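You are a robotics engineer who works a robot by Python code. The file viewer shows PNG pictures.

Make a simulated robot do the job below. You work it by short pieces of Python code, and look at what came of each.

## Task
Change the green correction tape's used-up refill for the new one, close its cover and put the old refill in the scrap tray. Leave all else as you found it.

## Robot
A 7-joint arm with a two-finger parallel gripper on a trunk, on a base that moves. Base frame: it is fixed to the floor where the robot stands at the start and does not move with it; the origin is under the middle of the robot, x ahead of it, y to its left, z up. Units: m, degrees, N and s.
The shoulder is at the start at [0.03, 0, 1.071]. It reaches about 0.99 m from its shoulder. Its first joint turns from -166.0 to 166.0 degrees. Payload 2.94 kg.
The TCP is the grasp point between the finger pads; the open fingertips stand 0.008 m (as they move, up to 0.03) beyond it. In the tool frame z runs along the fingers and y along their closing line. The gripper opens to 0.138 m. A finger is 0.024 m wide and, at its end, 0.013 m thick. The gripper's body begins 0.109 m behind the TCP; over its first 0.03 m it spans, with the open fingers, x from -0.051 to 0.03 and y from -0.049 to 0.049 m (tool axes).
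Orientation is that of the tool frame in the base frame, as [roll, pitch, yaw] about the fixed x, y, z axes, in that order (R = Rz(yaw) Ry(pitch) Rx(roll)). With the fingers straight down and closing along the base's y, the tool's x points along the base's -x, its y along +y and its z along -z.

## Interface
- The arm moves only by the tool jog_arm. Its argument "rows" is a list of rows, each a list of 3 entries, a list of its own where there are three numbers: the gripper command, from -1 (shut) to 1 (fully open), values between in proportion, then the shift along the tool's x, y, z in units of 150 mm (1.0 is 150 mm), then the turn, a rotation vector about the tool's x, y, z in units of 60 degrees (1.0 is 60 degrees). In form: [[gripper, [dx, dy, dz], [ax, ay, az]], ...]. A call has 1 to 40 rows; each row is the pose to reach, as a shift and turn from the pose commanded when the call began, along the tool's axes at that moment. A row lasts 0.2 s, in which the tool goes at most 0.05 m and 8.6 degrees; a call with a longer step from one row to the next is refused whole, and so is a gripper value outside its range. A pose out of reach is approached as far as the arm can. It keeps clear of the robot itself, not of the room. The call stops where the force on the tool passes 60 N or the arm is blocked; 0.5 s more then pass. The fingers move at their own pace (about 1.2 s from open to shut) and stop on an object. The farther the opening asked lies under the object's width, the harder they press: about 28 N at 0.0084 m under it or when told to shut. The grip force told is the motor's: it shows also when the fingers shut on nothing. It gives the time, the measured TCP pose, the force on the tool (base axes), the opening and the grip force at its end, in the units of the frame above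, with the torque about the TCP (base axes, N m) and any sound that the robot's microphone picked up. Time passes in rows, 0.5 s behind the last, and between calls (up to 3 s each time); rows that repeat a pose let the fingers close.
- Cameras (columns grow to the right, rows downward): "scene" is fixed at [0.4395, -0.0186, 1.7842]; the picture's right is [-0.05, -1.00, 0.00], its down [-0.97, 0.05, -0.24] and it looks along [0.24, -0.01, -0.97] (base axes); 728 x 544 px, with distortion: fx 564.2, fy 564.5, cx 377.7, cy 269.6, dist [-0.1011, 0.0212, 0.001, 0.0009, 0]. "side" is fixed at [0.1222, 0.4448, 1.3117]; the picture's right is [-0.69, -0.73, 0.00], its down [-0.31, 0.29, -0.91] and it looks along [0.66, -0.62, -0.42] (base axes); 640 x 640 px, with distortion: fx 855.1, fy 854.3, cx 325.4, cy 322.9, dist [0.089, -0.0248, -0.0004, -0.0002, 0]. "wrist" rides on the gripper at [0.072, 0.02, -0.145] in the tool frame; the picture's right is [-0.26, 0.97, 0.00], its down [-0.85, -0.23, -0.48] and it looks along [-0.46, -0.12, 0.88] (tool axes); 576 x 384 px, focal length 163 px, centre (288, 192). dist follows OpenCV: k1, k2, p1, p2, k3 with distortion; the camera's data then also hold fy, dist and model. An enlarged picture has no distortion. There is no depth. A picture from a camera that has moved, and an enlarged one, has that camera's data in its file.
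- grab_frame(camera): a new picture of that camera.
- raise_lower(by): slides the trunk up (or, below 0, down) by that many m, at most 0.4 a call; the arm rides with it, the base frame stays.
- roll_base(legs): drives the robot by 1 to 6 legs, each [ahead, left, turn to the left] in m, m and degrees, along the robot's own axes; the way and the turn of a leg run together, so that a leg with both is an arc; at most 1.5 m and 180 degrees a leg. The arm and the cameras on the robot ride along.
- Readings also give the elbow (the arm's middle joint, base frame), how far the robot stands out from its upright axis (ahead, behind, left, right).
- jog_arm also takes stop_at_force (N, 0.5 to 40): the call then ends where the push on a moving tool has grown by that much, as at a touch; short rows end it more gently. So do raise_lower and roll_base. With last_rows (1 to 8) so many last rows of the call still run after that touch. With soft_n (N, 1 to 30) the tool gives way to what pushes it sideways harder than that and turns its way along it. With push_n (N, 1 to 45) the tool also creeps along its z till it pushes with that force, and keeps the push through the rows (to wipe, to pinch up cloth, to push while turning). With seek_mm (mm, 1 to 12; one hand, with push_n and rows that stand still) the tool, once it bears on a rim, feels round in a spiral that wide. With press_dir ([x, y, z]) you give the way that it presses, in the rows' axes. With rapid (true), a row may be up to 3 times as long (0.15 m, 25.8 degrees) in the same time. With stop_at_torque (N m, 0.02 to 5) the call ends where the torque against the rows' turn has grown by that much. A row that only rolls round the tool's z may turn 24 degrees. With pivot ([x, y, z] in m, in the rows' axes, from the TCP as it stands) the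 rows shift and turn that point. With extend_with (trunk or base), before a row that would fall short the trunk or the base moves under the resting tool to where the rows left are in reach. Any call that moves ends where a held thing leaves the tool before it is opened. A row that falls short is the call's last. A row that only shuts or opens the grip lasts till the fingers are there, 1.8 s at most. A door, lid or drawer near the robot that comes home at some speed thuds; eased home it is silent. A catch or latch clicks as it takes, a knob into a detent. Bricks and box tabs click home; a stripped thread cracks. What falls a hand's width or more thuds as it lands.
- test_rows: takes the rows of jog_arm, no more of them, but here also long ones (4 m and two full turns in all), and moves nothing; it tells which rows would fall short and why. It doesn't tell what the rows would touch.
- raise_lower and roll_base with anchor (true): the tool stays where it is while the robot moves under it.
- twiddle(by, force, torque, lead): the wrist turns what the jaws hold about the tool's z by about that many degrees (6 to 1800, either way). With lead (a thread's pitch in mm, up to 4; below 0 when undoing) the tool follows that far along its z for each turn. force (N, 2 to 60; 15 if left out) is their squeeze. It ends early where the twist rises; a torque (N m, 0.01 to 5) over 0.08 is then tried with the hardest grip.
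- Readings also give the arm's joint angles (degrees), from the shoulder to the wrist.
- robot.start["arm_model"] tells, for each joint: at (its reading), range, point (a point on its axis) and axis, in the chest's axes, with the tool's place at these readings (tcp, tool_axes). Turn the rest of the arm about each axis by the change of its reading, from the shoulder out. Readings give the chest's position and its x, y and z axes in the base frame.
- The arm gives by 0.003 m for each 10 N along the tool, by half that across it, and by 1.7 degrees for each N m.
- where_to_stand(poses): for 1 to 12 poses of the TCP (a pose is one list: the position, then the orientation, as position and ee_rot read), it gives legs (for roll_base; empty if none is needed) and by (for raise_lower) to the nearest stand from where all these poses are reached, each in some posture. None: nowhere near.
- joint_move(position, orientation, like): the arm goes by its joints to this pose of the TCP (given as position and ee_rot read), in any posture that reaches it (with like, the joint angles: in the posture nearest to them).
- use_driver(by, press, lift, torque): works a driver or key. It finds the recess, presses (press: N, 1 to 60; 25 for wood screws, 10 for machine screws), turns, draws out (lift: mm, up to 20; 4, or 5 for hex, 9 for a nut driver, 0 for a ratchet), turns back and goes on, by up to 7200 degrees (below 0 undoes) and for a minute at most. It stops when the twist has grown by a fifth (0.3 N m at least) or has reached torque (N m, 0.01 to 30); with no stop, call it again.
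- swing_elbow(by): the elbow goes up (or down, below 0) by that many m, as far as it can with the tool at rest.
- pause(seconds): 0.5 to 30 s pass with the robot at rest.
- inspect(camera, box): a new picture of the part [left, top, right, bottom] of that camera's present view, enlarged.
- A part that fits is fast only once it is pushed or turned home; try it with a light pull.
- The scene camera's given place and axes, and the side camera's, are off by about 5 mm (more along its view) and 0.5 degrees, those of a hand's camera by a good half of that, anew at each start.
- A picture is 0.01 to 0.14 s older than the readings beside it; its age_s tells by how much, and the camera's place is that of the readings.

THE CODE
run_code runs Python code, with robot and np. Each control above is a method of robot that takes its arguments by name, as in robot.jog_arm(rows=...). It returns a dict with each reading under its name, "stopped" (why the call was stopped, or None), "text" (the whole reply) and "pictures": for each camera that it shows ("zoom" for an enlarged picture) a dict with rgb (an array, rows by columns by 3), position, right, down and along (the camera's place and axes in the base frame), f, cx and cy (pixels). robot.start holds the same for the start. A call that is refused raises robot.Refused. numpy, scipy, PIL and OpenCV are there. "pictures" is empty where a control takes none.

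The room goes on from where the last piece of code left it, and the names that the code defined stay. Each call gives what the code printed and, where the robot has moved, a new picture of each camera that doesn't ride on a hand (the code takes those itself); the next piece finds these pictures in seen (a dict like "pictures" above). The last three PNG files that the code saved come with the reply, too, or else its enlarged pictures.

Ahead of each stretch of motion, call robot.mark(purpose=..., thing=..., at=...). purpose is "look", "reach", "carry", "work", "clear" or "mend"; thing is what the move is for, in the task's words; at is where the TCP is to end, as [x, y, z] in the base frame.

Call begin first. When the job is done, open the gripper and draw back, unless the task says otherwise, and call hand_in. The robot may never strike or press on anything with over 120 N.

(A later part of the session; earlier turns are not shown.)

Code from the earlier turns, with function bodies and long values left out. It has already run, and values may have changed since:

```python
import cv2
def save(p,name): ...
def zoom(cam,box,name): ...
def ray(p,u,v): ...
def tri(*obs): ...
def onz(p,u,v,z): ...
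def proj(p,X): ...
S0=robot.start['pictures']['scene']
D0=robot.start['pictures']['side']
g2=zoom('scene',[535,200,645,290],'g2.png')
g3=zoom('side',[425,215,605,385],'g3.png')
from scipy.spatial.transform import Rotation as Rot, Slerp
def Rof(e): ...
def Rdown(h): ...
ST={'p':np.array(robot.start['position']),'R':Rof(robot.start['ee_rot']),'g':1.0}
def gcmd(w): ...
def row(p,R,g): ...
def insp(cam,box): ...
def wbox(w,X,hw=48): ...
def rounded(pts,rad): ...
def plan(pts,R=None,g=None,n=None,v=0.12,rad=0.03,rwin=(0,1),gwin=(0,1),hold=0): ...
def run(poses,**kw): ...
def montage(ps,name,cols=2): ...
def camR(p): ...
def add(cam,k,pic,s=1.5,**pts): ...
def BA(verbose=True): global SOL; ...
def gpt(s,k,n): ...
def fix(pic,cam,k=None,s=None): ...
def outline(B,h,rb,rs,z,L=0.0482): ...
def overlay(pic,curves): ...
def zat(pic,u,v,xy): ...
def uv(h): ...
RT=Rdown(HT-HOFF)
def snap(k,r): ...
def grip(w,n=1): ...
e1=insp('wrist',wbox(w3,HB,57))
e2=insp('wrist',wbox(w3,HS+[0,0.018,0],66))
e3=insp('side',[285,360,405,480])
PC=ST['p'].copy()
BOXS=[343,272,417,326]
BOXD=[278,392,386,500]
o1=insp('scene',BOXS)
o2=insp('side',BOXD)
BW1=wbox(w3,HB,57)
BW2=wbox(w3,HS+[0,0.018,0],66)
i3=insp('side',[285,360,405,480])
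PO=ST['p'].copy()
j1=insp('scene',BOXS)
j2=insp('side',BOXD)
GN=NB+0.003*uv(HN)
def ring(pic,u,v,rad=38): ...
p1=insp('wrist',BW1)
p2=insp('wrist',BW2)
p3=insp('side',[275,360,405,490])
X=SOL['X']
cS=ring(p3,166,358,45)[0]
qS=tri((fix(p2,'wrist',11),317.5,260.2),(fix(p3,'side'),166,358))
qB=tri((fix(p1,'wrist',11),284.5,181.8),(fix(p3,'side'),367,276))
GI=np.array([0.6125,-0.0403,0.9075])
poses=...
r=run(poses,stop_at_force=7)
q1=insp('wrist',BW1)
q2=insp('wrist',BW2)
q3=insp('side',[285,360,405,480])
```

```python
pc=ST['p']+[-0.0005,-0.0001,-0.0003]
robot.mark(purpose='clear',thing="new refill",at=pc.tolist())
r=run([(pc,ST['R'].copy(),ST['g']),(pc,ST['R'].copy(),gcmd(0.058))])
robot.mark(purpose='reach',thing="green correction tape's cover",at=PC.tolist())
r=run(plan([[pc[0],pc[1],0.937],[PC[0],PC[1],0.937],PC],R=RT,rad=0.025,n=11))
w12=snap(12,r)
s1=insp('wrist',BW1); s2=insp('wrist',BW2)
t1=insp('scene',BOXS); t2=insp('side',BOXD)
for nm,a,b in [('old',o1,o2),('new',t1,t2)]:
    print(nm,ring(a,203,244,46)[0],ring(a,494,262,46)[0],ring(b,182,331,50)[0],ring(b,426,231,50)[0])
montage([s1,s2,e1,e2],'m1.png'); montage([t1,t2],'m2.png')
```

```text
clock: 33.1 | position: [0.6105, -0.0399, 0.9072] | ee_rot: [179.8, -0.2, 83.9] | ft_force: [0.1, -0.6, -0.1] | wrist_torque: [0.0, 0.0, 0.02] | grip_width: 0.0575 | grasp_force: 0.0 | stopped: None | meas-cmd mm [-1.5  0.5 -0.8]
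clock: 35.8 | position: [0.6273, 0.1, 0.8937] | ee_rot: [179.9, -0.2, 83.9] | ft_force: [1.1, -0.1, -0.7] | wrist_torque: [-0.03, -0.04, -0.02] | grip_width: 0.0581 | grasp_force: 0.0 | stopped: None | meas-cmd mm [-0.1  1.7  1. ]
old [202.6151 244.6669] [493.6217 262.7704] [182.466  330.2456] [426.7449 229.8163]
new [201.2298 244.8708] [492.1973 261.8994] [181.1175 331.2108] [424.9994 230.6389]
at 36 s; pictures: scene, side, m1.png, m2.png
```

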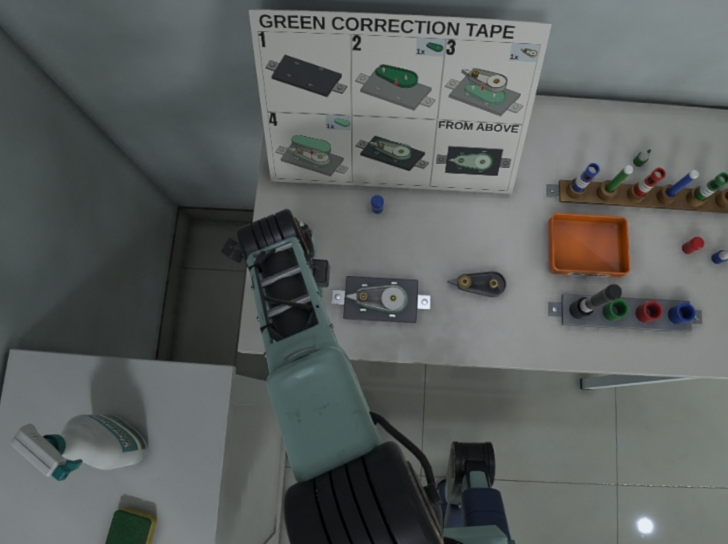

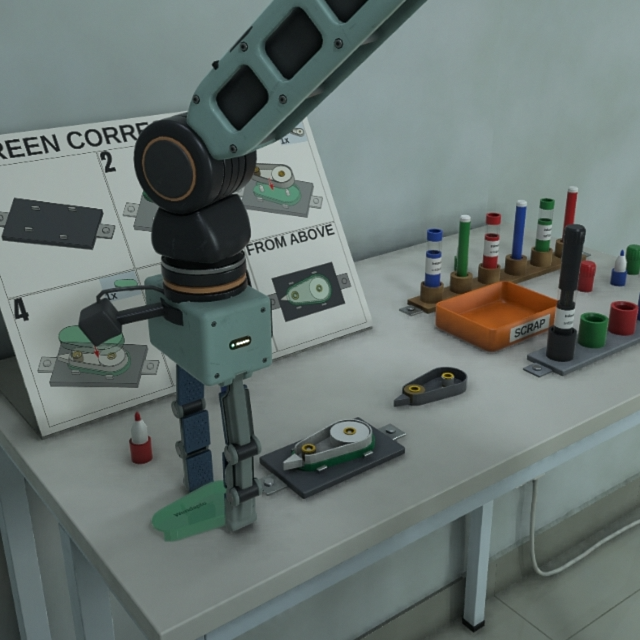

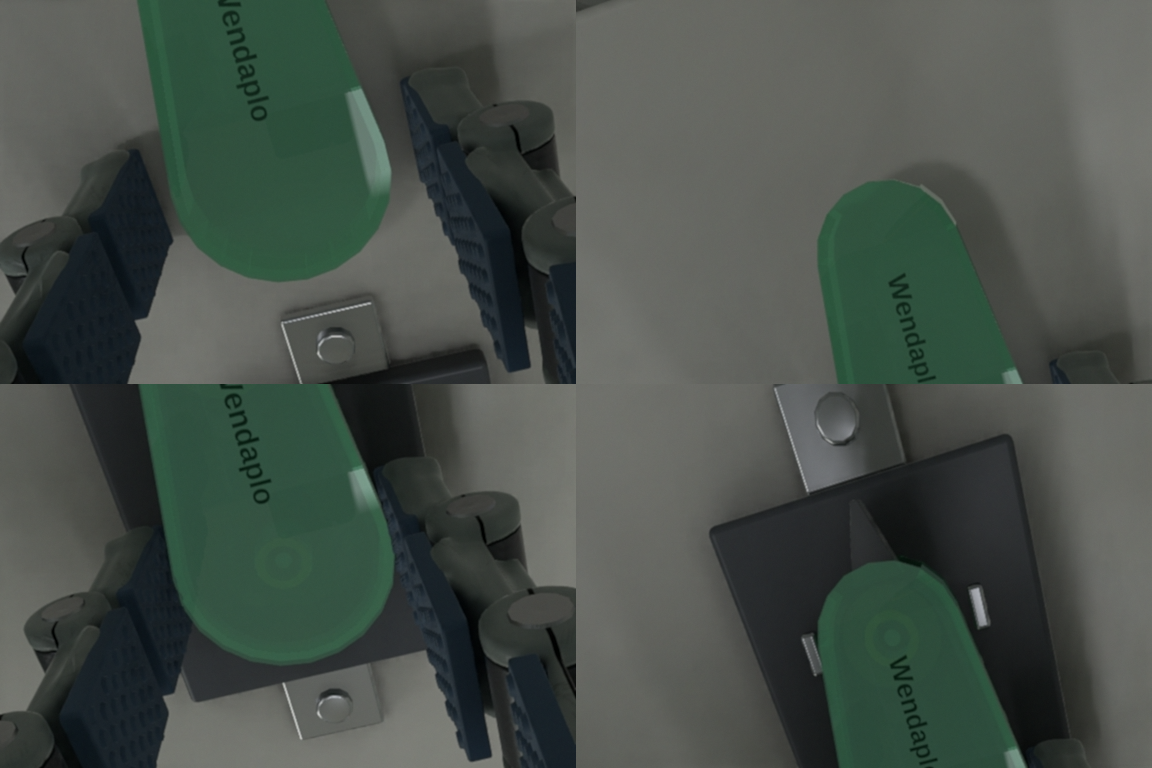

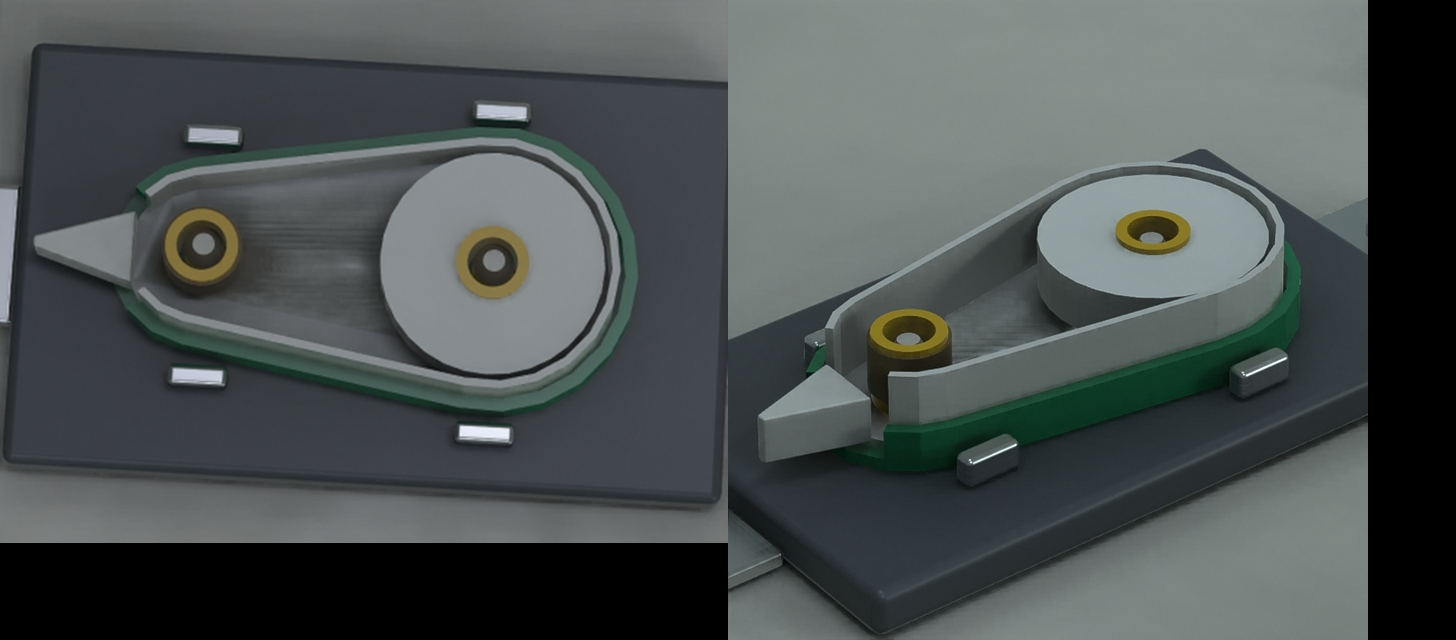

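```python
r=grip(0.038)
assert 0.045<r['grip_width']<0.050
GK=np.array([0.6122,-0.0414,0.9081])
robot.mark(purpose='carry',thing="green correction tape's cover",at=GK.tolist())
r=run(plan([[PC[0],PC[1],0.940],[GK[0],GK[1],0.940],GK+[0,0,0.0125]],rad=0.022,n=10))
w13=snap(13,r)
u1=insp('wrist',BW1); u2=insp('wrist',BW2); u3=insp('side',[285,360,405,480]); u4=insp('scene',BOXS)
montage([u1,u2,e1,e2],'m1.png'); montage([u3,e3],'m2.png')
```

```text
clock: 36.3 | position: [0.6273, 0.1, 0.8936] | ee_rot: [179.8, -0.2, 83.9] | ft_force: [-0.4, 0.7, -0.3] | mean force: [0.11, 0.14, 0.15] | wrist_torque: [0.01, 0.03, 0.0] | grip_width: 0.0476 | grasp_force: 25.5 | stopped: None | meas-cmd mm [-0.1  1.7  0.9]
clock: 38.6 | position: [0.6125, -0.0424, 0.9198] | ee_rot: [-179.9, -0.1, 83.8] | ft_force: [-0.2, 0.1, -0.1] | wrist_torque: [0.01, -0.01, 0.0] | grip_width: 0.0476 | grasp_force: 24.9 | stopped: None | meas-cmd mm [ 0.3 -1.  -0.8]
at 39 s; pictures: scene, side, m1.png, m2.png
```

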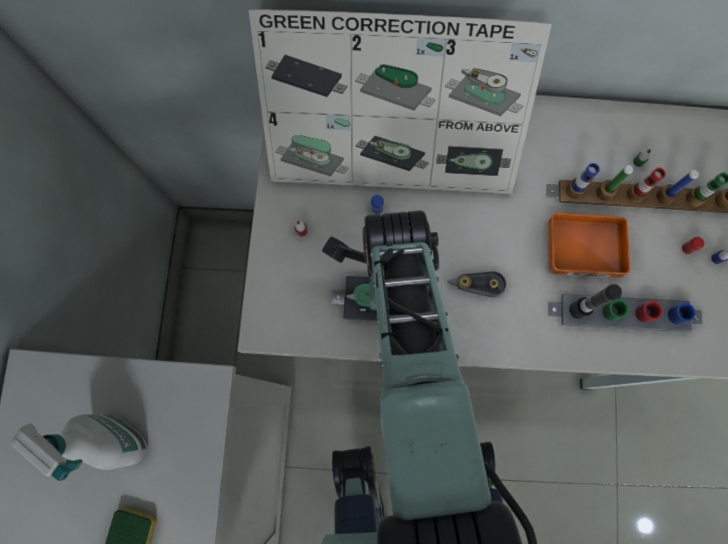

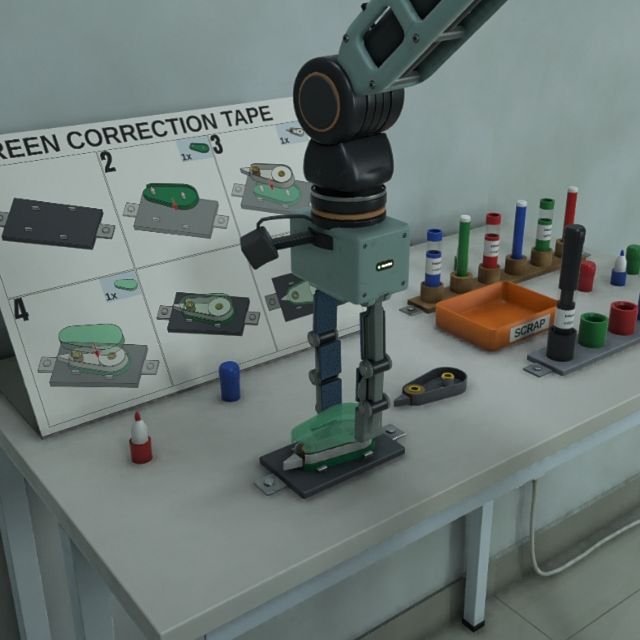

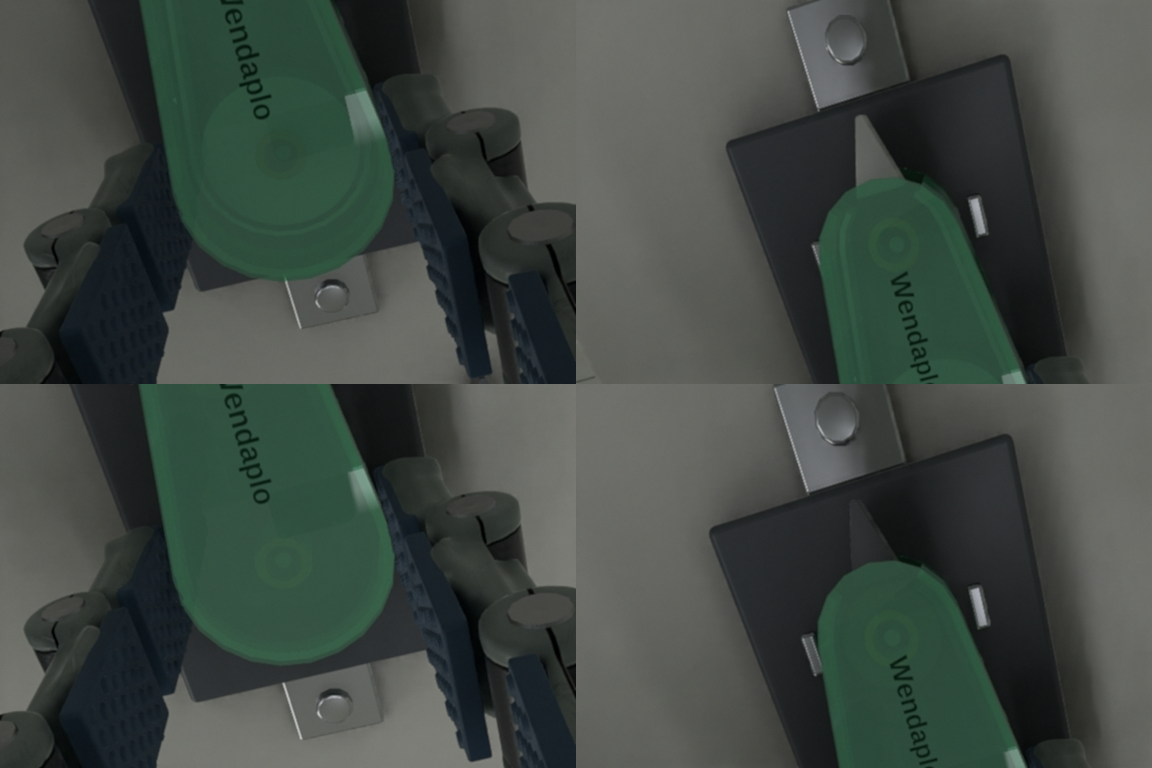

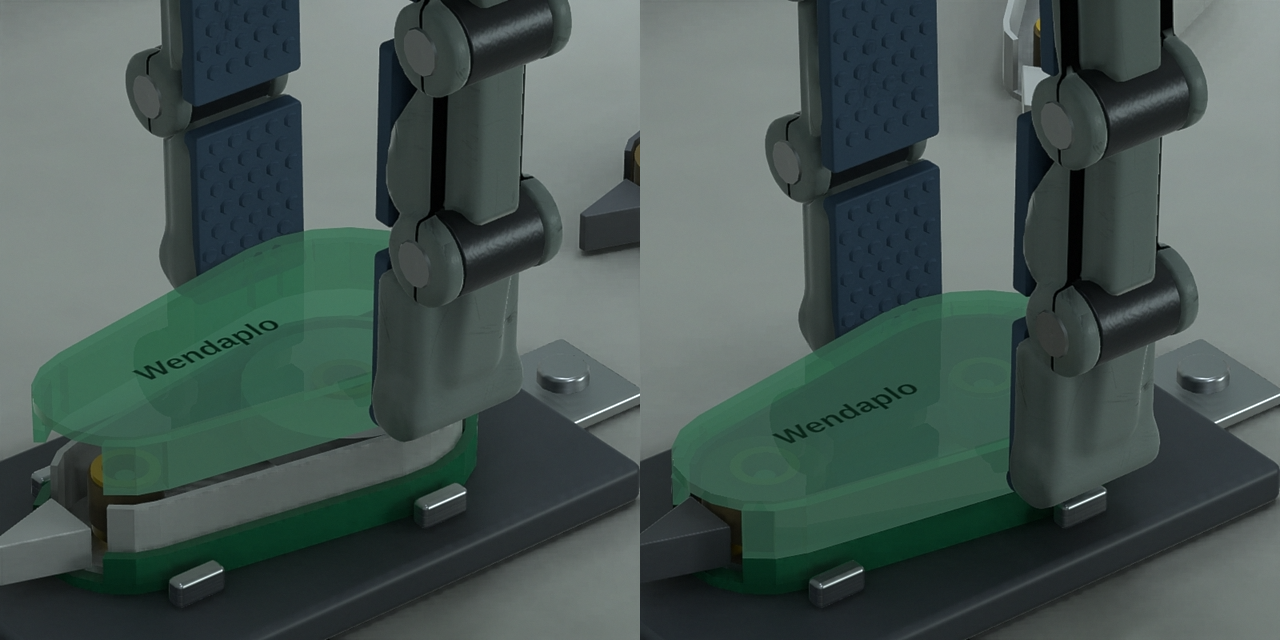

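```python
def match(a,b,uv,guess,h=16,s=12):
    A=cv2.GaussianBlur(np.asarray(a['rgb']).astype(np.float32)[...,1],(0,0),0.8);B=cv2.GaussianBlur(np.asarray(b['rgb']).astype(np.float32)[...,1],(0,0),0.8)
    u,v=uv;gu,gv=guess
    m=cv2.matchTemplate(B[gv-h-s:gv+h+s+1,gu-h-s:gu+h+s+1],A[v-h:v+h+1,u-h:u+h+1],cv2.TM_CCOEFF_NORMED)
    j,i=np.unravel_index(m.argmax(),m.shape)
    f=lambda l,c,r:0.5*(l-r)/(l-2*c+r)
    return np.array([gu-s+i+f(*m[j,i-1:i+2]),gv-s+j+f(*m[j-1:j+2,i])])
add('wrist',13,u1,boltR=(331,296),tRn=(301,327),tRf=(376,311))
add('wrist',13,u2,boltL=(845-576,39),cFS=(978-576,216),hubS=(894-576,245),tLn=(787-576,9))
BA(False)
print(SOL['pose'][13][0],Rot.from_matrix(SOL['pose'][13][1]).as_euler('xyz',degrees=True),SOL['pose'][3][0])
for nm,wa,wb,uw,us in [('W',e2,u2,(325,283),(149,434)),('o',e1,u1,(261,108),(266,390))]:
    mw=match(wa,wb,uw,uw);ms=match(e3,u3,us,(us[0],us[1]-63))
    A=tri((fix(wa,'wrist',3),*uw),(fix(e3,'side'),*us));B=tri((fix(wb,'wrist',13),*mw),(fix(u3,'side'),*ms))
    print(nm,mw-uw,ms-us,(B[0]-A[0])*1000,A[1],B[1])
save(u4,'u4.png')
```

```text
[ 0.6121 -0.0422  0.9203] [-179.848     0.0129   83.825 ] [ 0.612  -0.0417  0.9071]
W [1.1191 0.2691] [  0.0973 -63.7872] [ 0.149  -0.3875 12.5718] [0.0, 0.0] [0.0, 0.0]
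o [-0.0066 -0.4706] [  1.1282 -63.8022] [ 0.0727 -0.4044 12.7628] [0.3, 0.3] [0.3, 0.3]
at 39 s; pictures: u4.png
```

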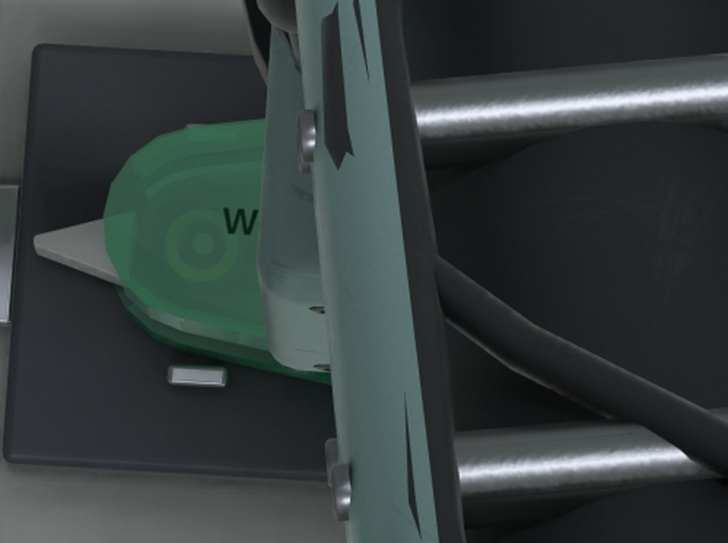

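```python
GK=np.array([0.6121,-0.0409,0.9080])
robot.mark(purpose='work',thing="green correction tape's cover",at=GK.tolist())
poses=[(np.r_[GK[:2],z],ST['R'].copy(),ST['g']) for z in (0.9188,0.916,0.913,0.9105,0.9085,0.907,0.9055,0.904,0.9028,0.9016,0.9005,0.8995)]
r=run(poses,stop_at_force=18)
if r['stopped']: ST['p']=np.r_[GK[:2],r['position'][2]]
v1=insp('wrist',BW1); v2=insp('wrist',BW2); v3=insp('side',[285,360,405,480])
montage([v1,v2,e1,e2],'m1.png'); montage([v3,e3],'m2.png')
for us in [(149,434),(266,390)]: print(match(e3,v3,us,us)-us)
```

```text
clock: 41.2 | position: [0.6125, -0.0407, 0.9065] | ee_rot: [179.8, 0.1, 83.6] | ft_force: [-1.0, -2.3, 16.7] | wrist_torque: [-0.12, 0.05, -0.02] | grip_width: 0.0476 | grasp_force: 26.0 | heard: snap | stopped: None | meas-cmd mm [0.4 0.2 7. ]
[ 0.4866 -0.4603]
[ 0.2265 -0.0324]
at 41 s; pictures: scene, side, m1.png, m2.png
```

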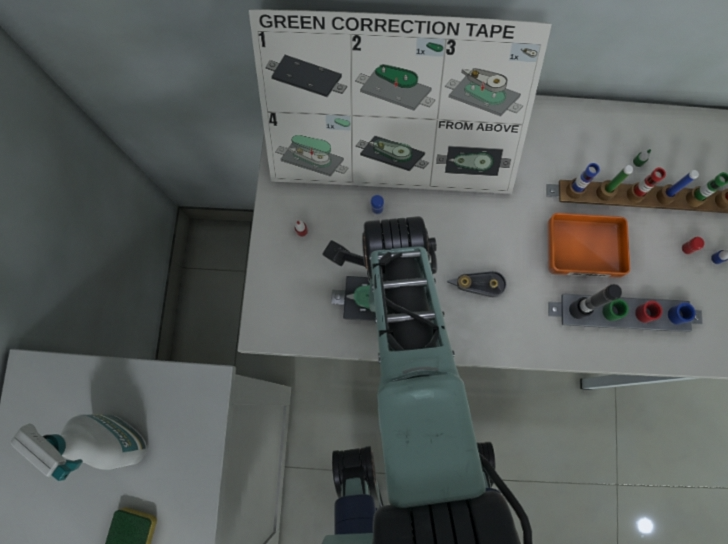

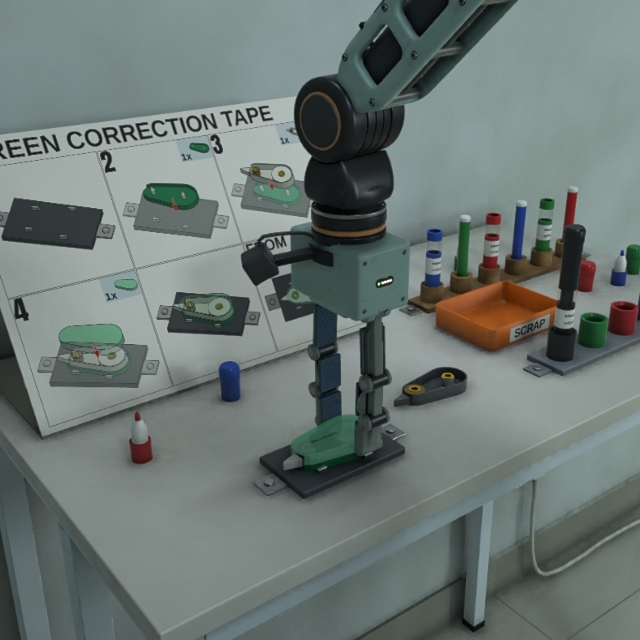

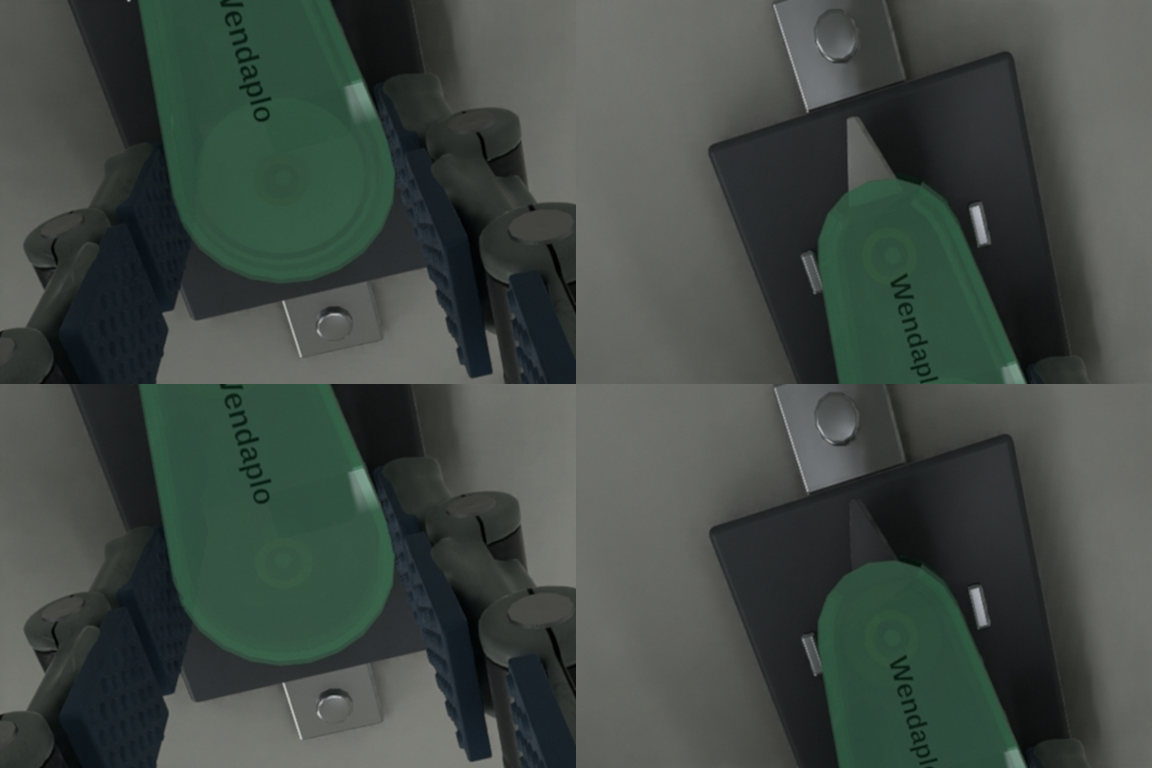

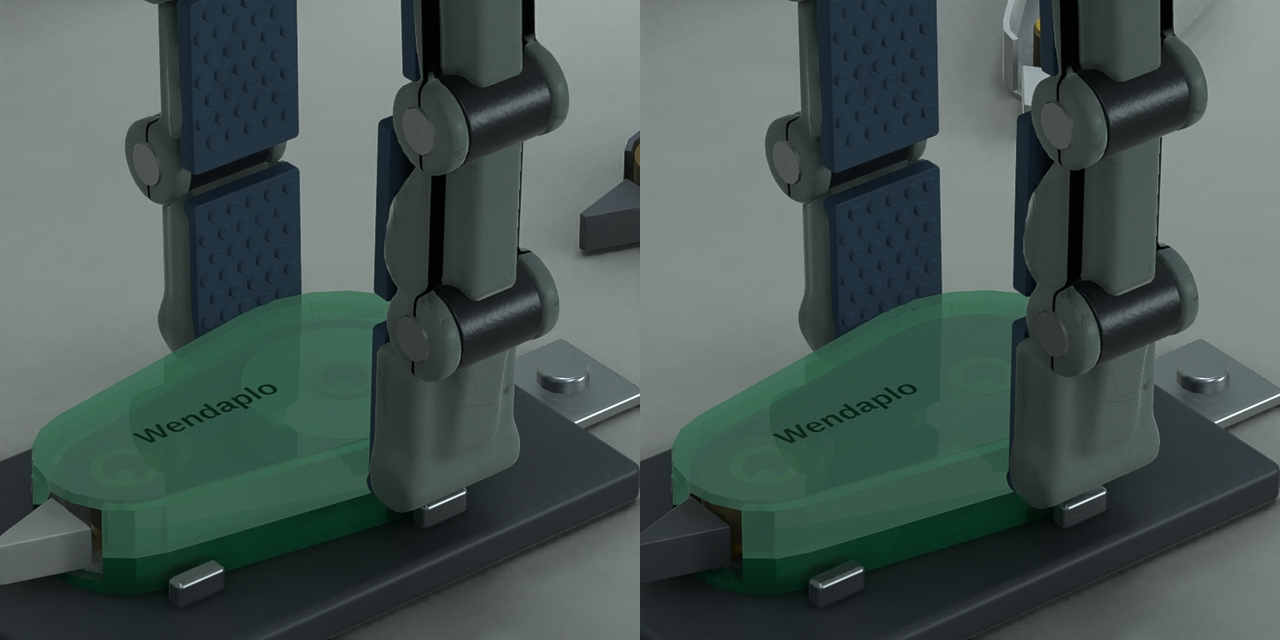

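```python
robot.mark(purpose='work',thing="green correction tape's cover",at=GK.tolist())
poses=[(np.r_[GK[:2],z],ST['R'].copy(),ST['g']) for z in (0.9035,0.907,0.9086,0.9086,0.9086,0.9086)]
r=run(poses)
v4=insp('side',[285,360,405,480])
for us in [(149,434),(266,390)]: print(match(e3,v4,us,us)-us)
save(v4,'v4.png')
```

```text
clock: 42.5 | position: [0.6125, -0.0407, 0.9066] | ee_rot: [179.9, 0.1, 83.6] | ft_force: [2.5, 0.5, -2.9] | mean force: [2.89, 0.37, -2.82] | wrist_torque: [-0.08, -0.13, -0.05] | grip_width: 0.0476 | grasp_force: 25.2 | stopped: None | meas-cmd mm [ 0.4  0.2 -2. ]
[ 0.0527 -0.1362]
[ 0.057  -0.0882]
at 43 s; pictures: scene, side, v4.png
```

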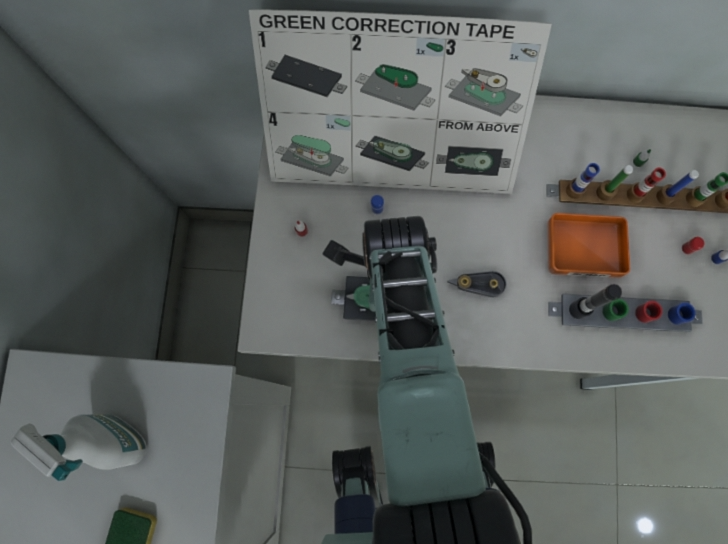

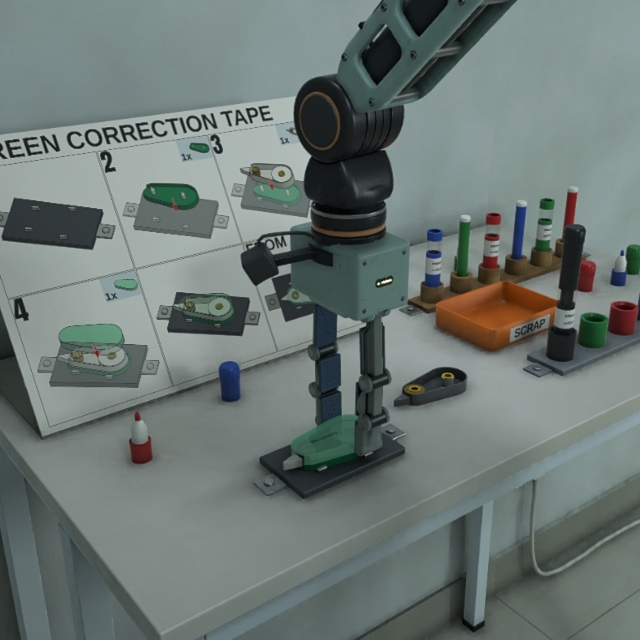

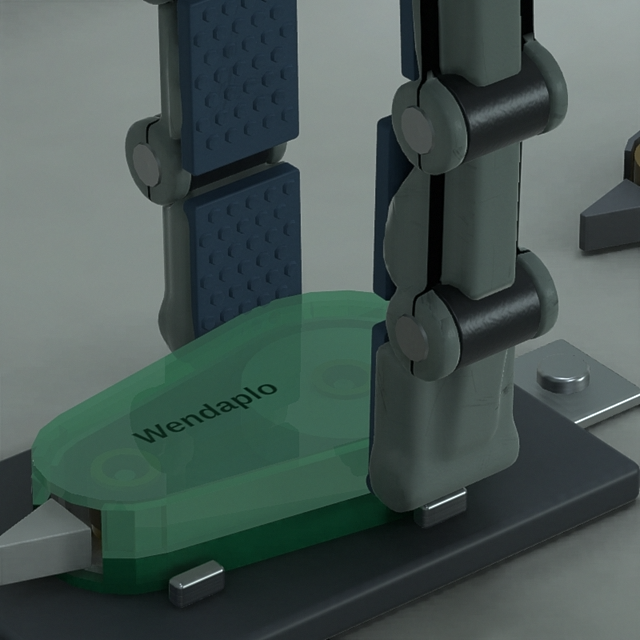

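```python
robot.mark(purpose='clear',thing="green correction tape's cover",at=ST['p'].tolist())
r=grip(0.058)
GO=PO+[0,0,-0.002]
robot.mark(purpose='reach',thing="old refill",at=GO.tolist())
r=run(plan([[GK[0],GK[1],0.937],[GO[0],GO[1],0.937],GO],rad=0.025,n=11,g=gcmd(0.054),gwin=(0.4,0.5)))
w14=snap(14,r)
x1=insp('wrist',BW1); x2=insp('wrist',BW2); montage([x1,x2],'m1.png')
y1=insp('scene',BOXS); y2=insp('side',BOXD); montage([y1,y2],'m2.png')
fg2=fix(g2,'scene');fg3=fix(g3,'side')
rim=[tri((fg2,*a),(fg3,*b)) for a,b in [((143,416),(243,423)),((141,93),(45,332)),((582,112),(287,255))]];print(rim)
zr=np.mean([q[0][2] for q in rim])
C=np.array([onz(fg2,*a,zr) for a in [(142,417),(137,91),(583,111),(600,441)]]);print(C,C.mean(0))
print('marker',tri((fix(S0,'scene'),614,292),(fix(D0,'side'),574,229)),tri((fix(S0,'scene'),594,168),(fix(D0,'side'),435,231)))
```

```text
clock: 43.2 | position: [0.6107, -0.041, 0.9089] | ee_rot: [179.9, 0.1, 83.6] | ft_force: [-0.2, 0.3, -0.3] | mean force: [0.98, -0.03, -1.16] | wrist_torque: [0.0, 0.02, -0.02] | grip_width: 0.0574 | grasp_force: 0.1 | stopped: None | meas-cmd mm [-1.4 -0.1  0.3]
clock: 45.7 | position: [0.6291, -0.2061, 0.8946] | ee_rot: [-179.9, -0.2, 83.7] | ft_force: [0.0, 0.1, 0.6] | wrist_torque: [0.0, 0.07, 0.03] | grip_width: 0.0549 | grasp_force: 0.1 | stopped: None | meas-cmd mm [-0.9  0.9 -1.5]
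[(array([ 0.6443, -0.3094,  0.8923]), [0.6, 0.6]), (array([ 0.7373, -0.3211,  0.8919]), [0.1, 0.1]), (array([ 0.726 , -0.4453,  0.8887]), [0.2, 0.2])]
[[ 0.6439 -0.3098  0.891 ]
 [ 0.7382 -0.3204  0.891 ]
 [ 0.7254 -0.4447  0.891 ]
 [ 0.6304 -0.4342  0.891 ]] [ 0.6845 -0.3773  0.891 ]
marker (array([ 0.5782, -0.3472,  1.0195]), [1.2, 1.2]) (array([ 0.7891, -0.3725,  0.9615]), [0.1, 0.1])
at 46 s; pictures: scene, side, m1.png, m2.png
```

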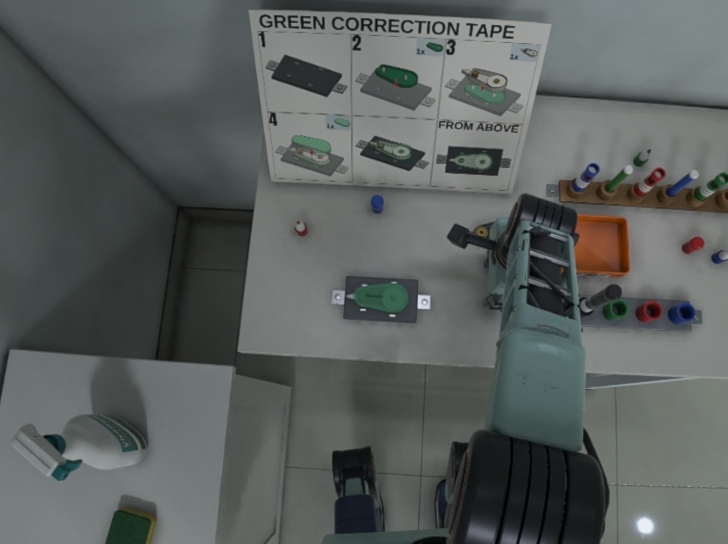

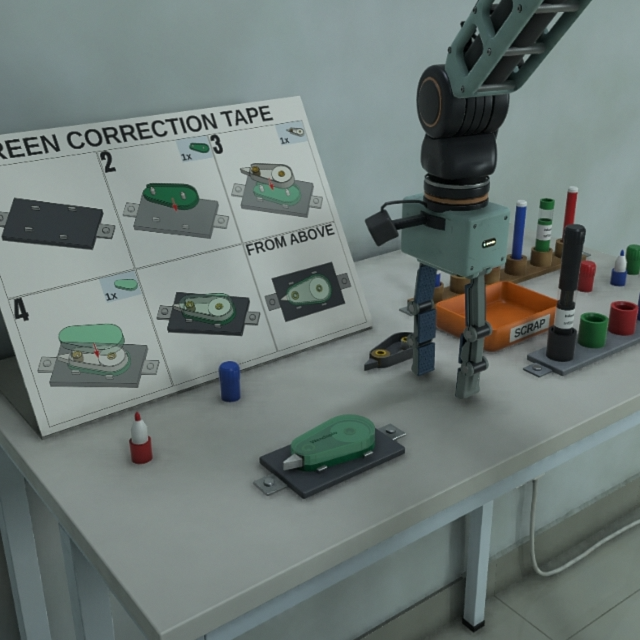

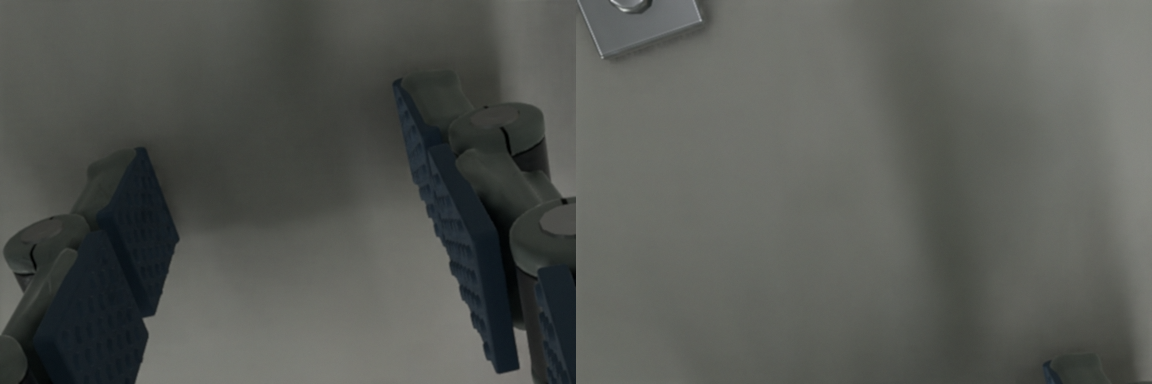

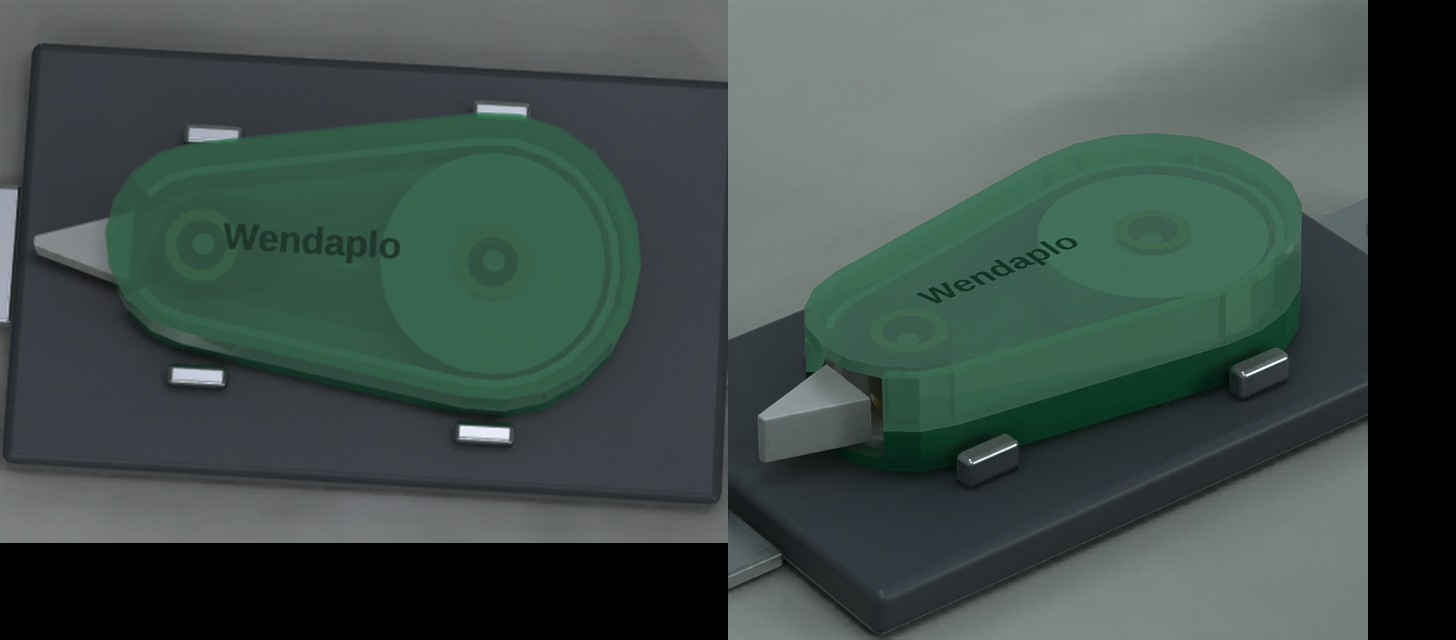

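```python
wN=robot.grab_frame(camera='wrist')['pictures']['wrist']
est=onz(fix(D0,'side'),380,353,0.8732);print(est)
aa=insp('wrist',wbox(w14,est+[0,-0.015,0],66)); ab=insp('side',[350,305,440,395]); ac=insp('scene',[450,205,524,259])
montage([wN,aa],'m1.png'); montage([ac,ab],'m2.png')
dS=np.abs(seen['scene']['rgb'].astype(int)-S0['rgb'].astype(int)); dD=np.abs(seen['side']['rgb'].astype(int)-D0['rgb'].astype(int))
montage([np.clip(dS*3,0,255),np.clip(dD*3,0,255)],'m3.png')
```

```text
[ 0.7182 -0.1979  0.8732]
at 46 s; pictures: m1.png, m2.png, m3.png
```

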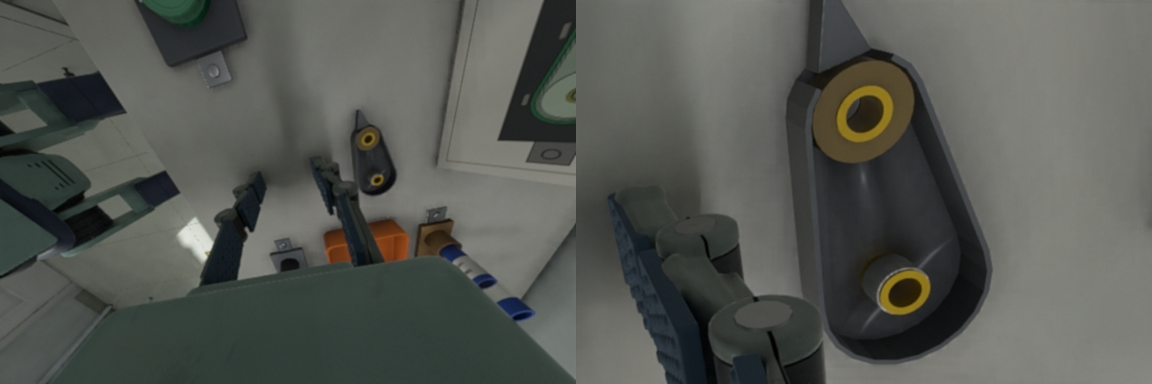

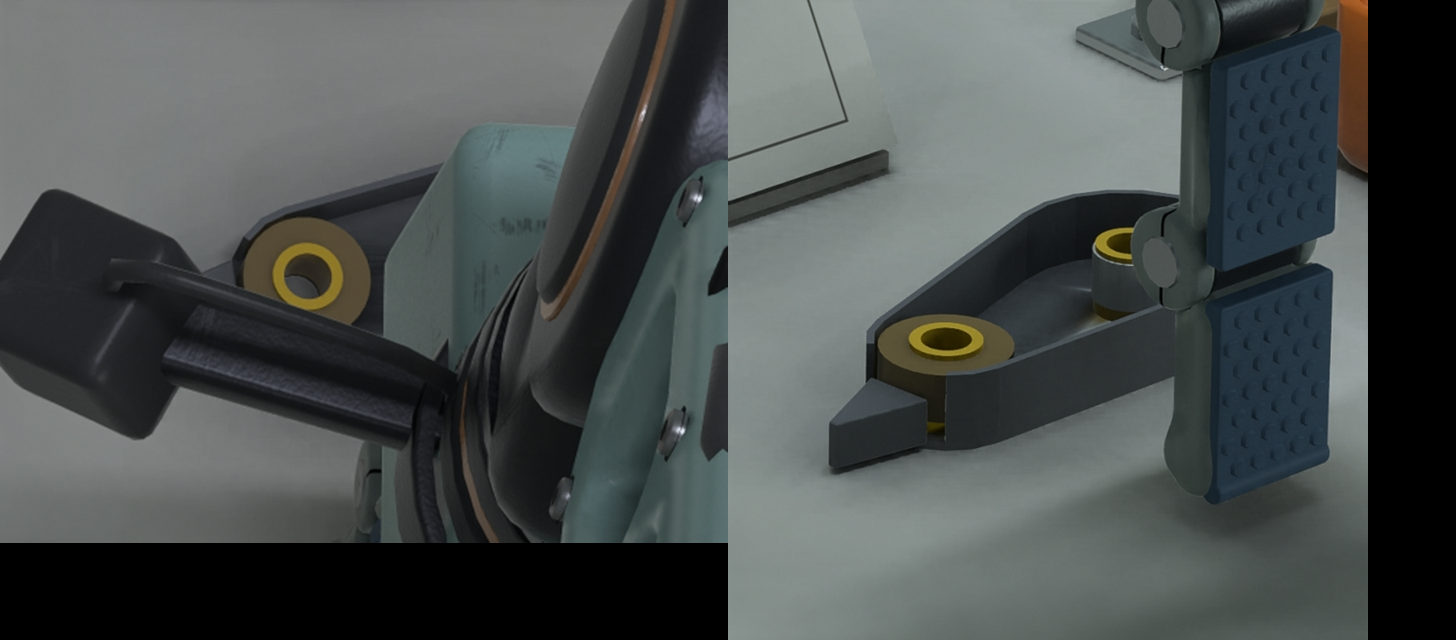

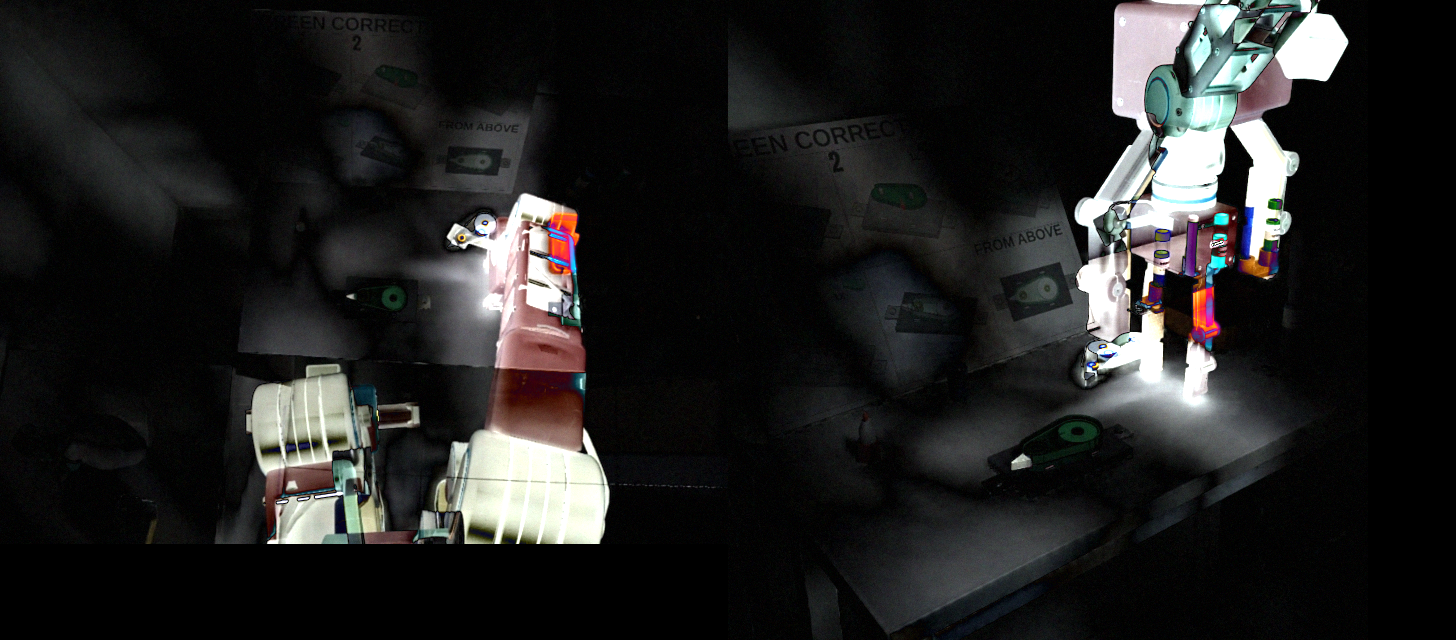

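```python
add('wrist',14,x2,2,tRn=(604-576,56),tRf=(702-576,20))
add('wrist',14,aa,oldS=(289,114)); add('scene',14,ac,2,oldS=(308,276)); add('side',14,ab,2,oldS=(218,339))
BA(False)
OS=SOL['X']['oldS']; OB=onz(fix(aa,'wrist',14),328,292,OS[2]); print(OS,OB,np.linalg.norm(OS-OB),onz(fix(ab,'side'),401,243,OS[2]))
HO=np.degrees(np.arctan2(*(OS-OB)[[1,0]])); off=SOL['pose'][14][0]-ST['p']; print(HO,off)
assert abs(np.linalg.norm(OS-OB)-0.0482)<0.002 and abs(OS[2]-0.8733)<0.002
G2=OB+0.003*uv(HO); G2[:2]-=0.5*off[:2]; G2[2]=0.8962
robot.mark(purpose='mend',thing="old refill",at=G2.tolist())
r=run(plan([[GO[0],GO[1],0.930],[G2[0],G2[1],0.930],G2],R=Rdown(HO),rad=0.022,n=9,rwin=(0.08,0.85)))
w15=snap(15,r)
x3=insp('wrist',BW1); x4=insp('wrist',BW2); montage([x3,x4],'m1.png')
```

```text
[ 0.718  -0.1989  0.8734] [ 0.7207 -0.2467  0.8734] 0.047900162481895825 [ 0.7214 -0.2465  0.8734]
93.22609572917536 [-0.0002  0.0004 -0.0011]
clock: 47.7 | position: [0.7206, -0.2433, 0.8952] | ee_rot: [180.0, -0.3, 93.3] | ft_force: [0.9, 0.0, -0.4] | wrist_torque: [0.02, -0.02, 0.01] | grip_width: 0.0549 | grasp_force: 0.0 | stopped: None | meas-cmd mm [-0.1  0.6 -1. ]
at 48 s; pictures: scene, side, m1.png
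```

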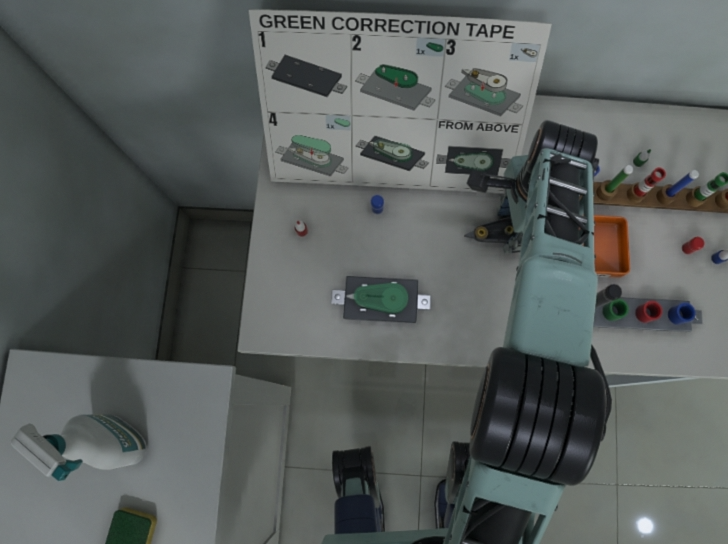

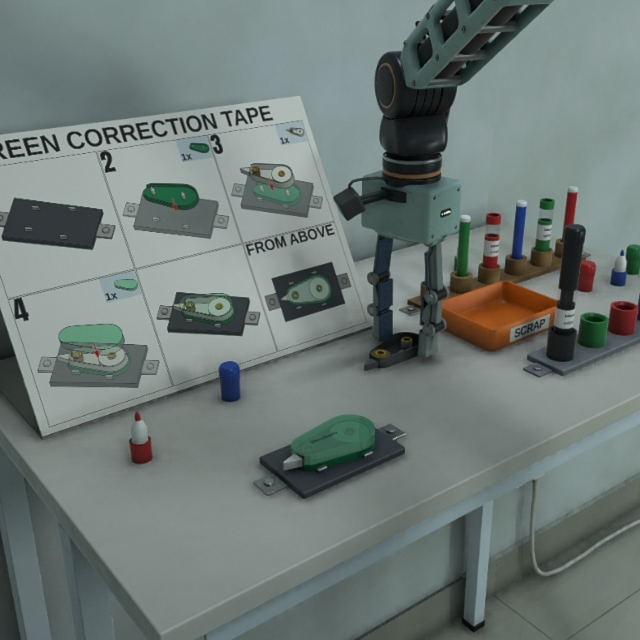

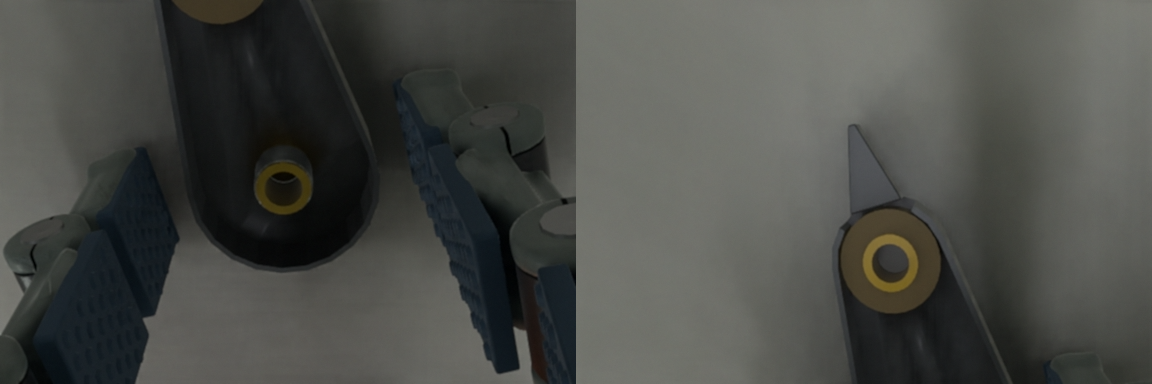

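```python
TP=C.mean(0)-0.025*uv(83.8); TP[2]=0.8985
robot.mark(purpose='carry',thing="old refill",at=TP.tolist())
r=grip(0.032)
assert 0.039<r['grip_width']<0.044
r=run(plan([[G2[0],G2[1],0.960],[TP[0],TP[1],0.960],TP+[0,0,0.006]],R=Rdown(83.8),rad=0.028,n=12,rwin=(0.15,0.75)))
if not r['stopped']:
    r=run(plan([TP+[0,0,-0.004]],n=6),stop_at_force=2.5)
    if r['stopped']: ST['p']=np.r_[TP[:2],r['position'][2]]
x5=insp('wrist',[160,70,415,240]); x6=insp('side',[425,215,605,385]); montage([x5,x6],'m1.png')
```

```text
clock: 48.5 | position: [0.7205, -0.2433, 0.8955] | ee_rot: [179.9, -0.3, 93.3] | ft_force: [-0.5, 0.0, -0.2] | mean force: [-0.04, -0.06, 0.13] | wrist_torque: [-0.01, 0.0, -0.02] | grip_width: 0.0418 | grasp_force: 25.4 | stopped: None | meas-cmd mm [-0.2  0.6 -0.7]
clock: 51.3 | position: [0.6812, -0.4025, 0.9038] | ee_rot: [180.0, -0.1, 83.9] | ft_force: [0.5, -0.1, -0.1] | wrist_torque: [0.02, -0.01, 0.0] | grip_width: 0.0418 | grasp_force: 25.9 | stopped: None | meas-cmd mm [-0.6 -0.4 -0.7]
clock: 52.8 | position: [0.681, -0.4017, 0.8996] | ee_rot: [180.0, -0.1, 83.9] | ft_force: [0.0, 0.1, -0.3] | wrist_torque: [-0.01, 0.0, 0.02] | grip_width: 0.0418 | grasp_force: 25.0 | stopped in row 5: the force on the tool changed by as much as was asked; the commanded pose now lies on the row's line, as far along as the tool got | stopped: stopped in row 5: the force on the tool changed by as much as was asked; the commanded pose now lies on the row's line, as far along as the tool got | meas-cmd mm [-0.8  0.4  5.1]
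at 53 s; pictures: scene, side, m1.png
```

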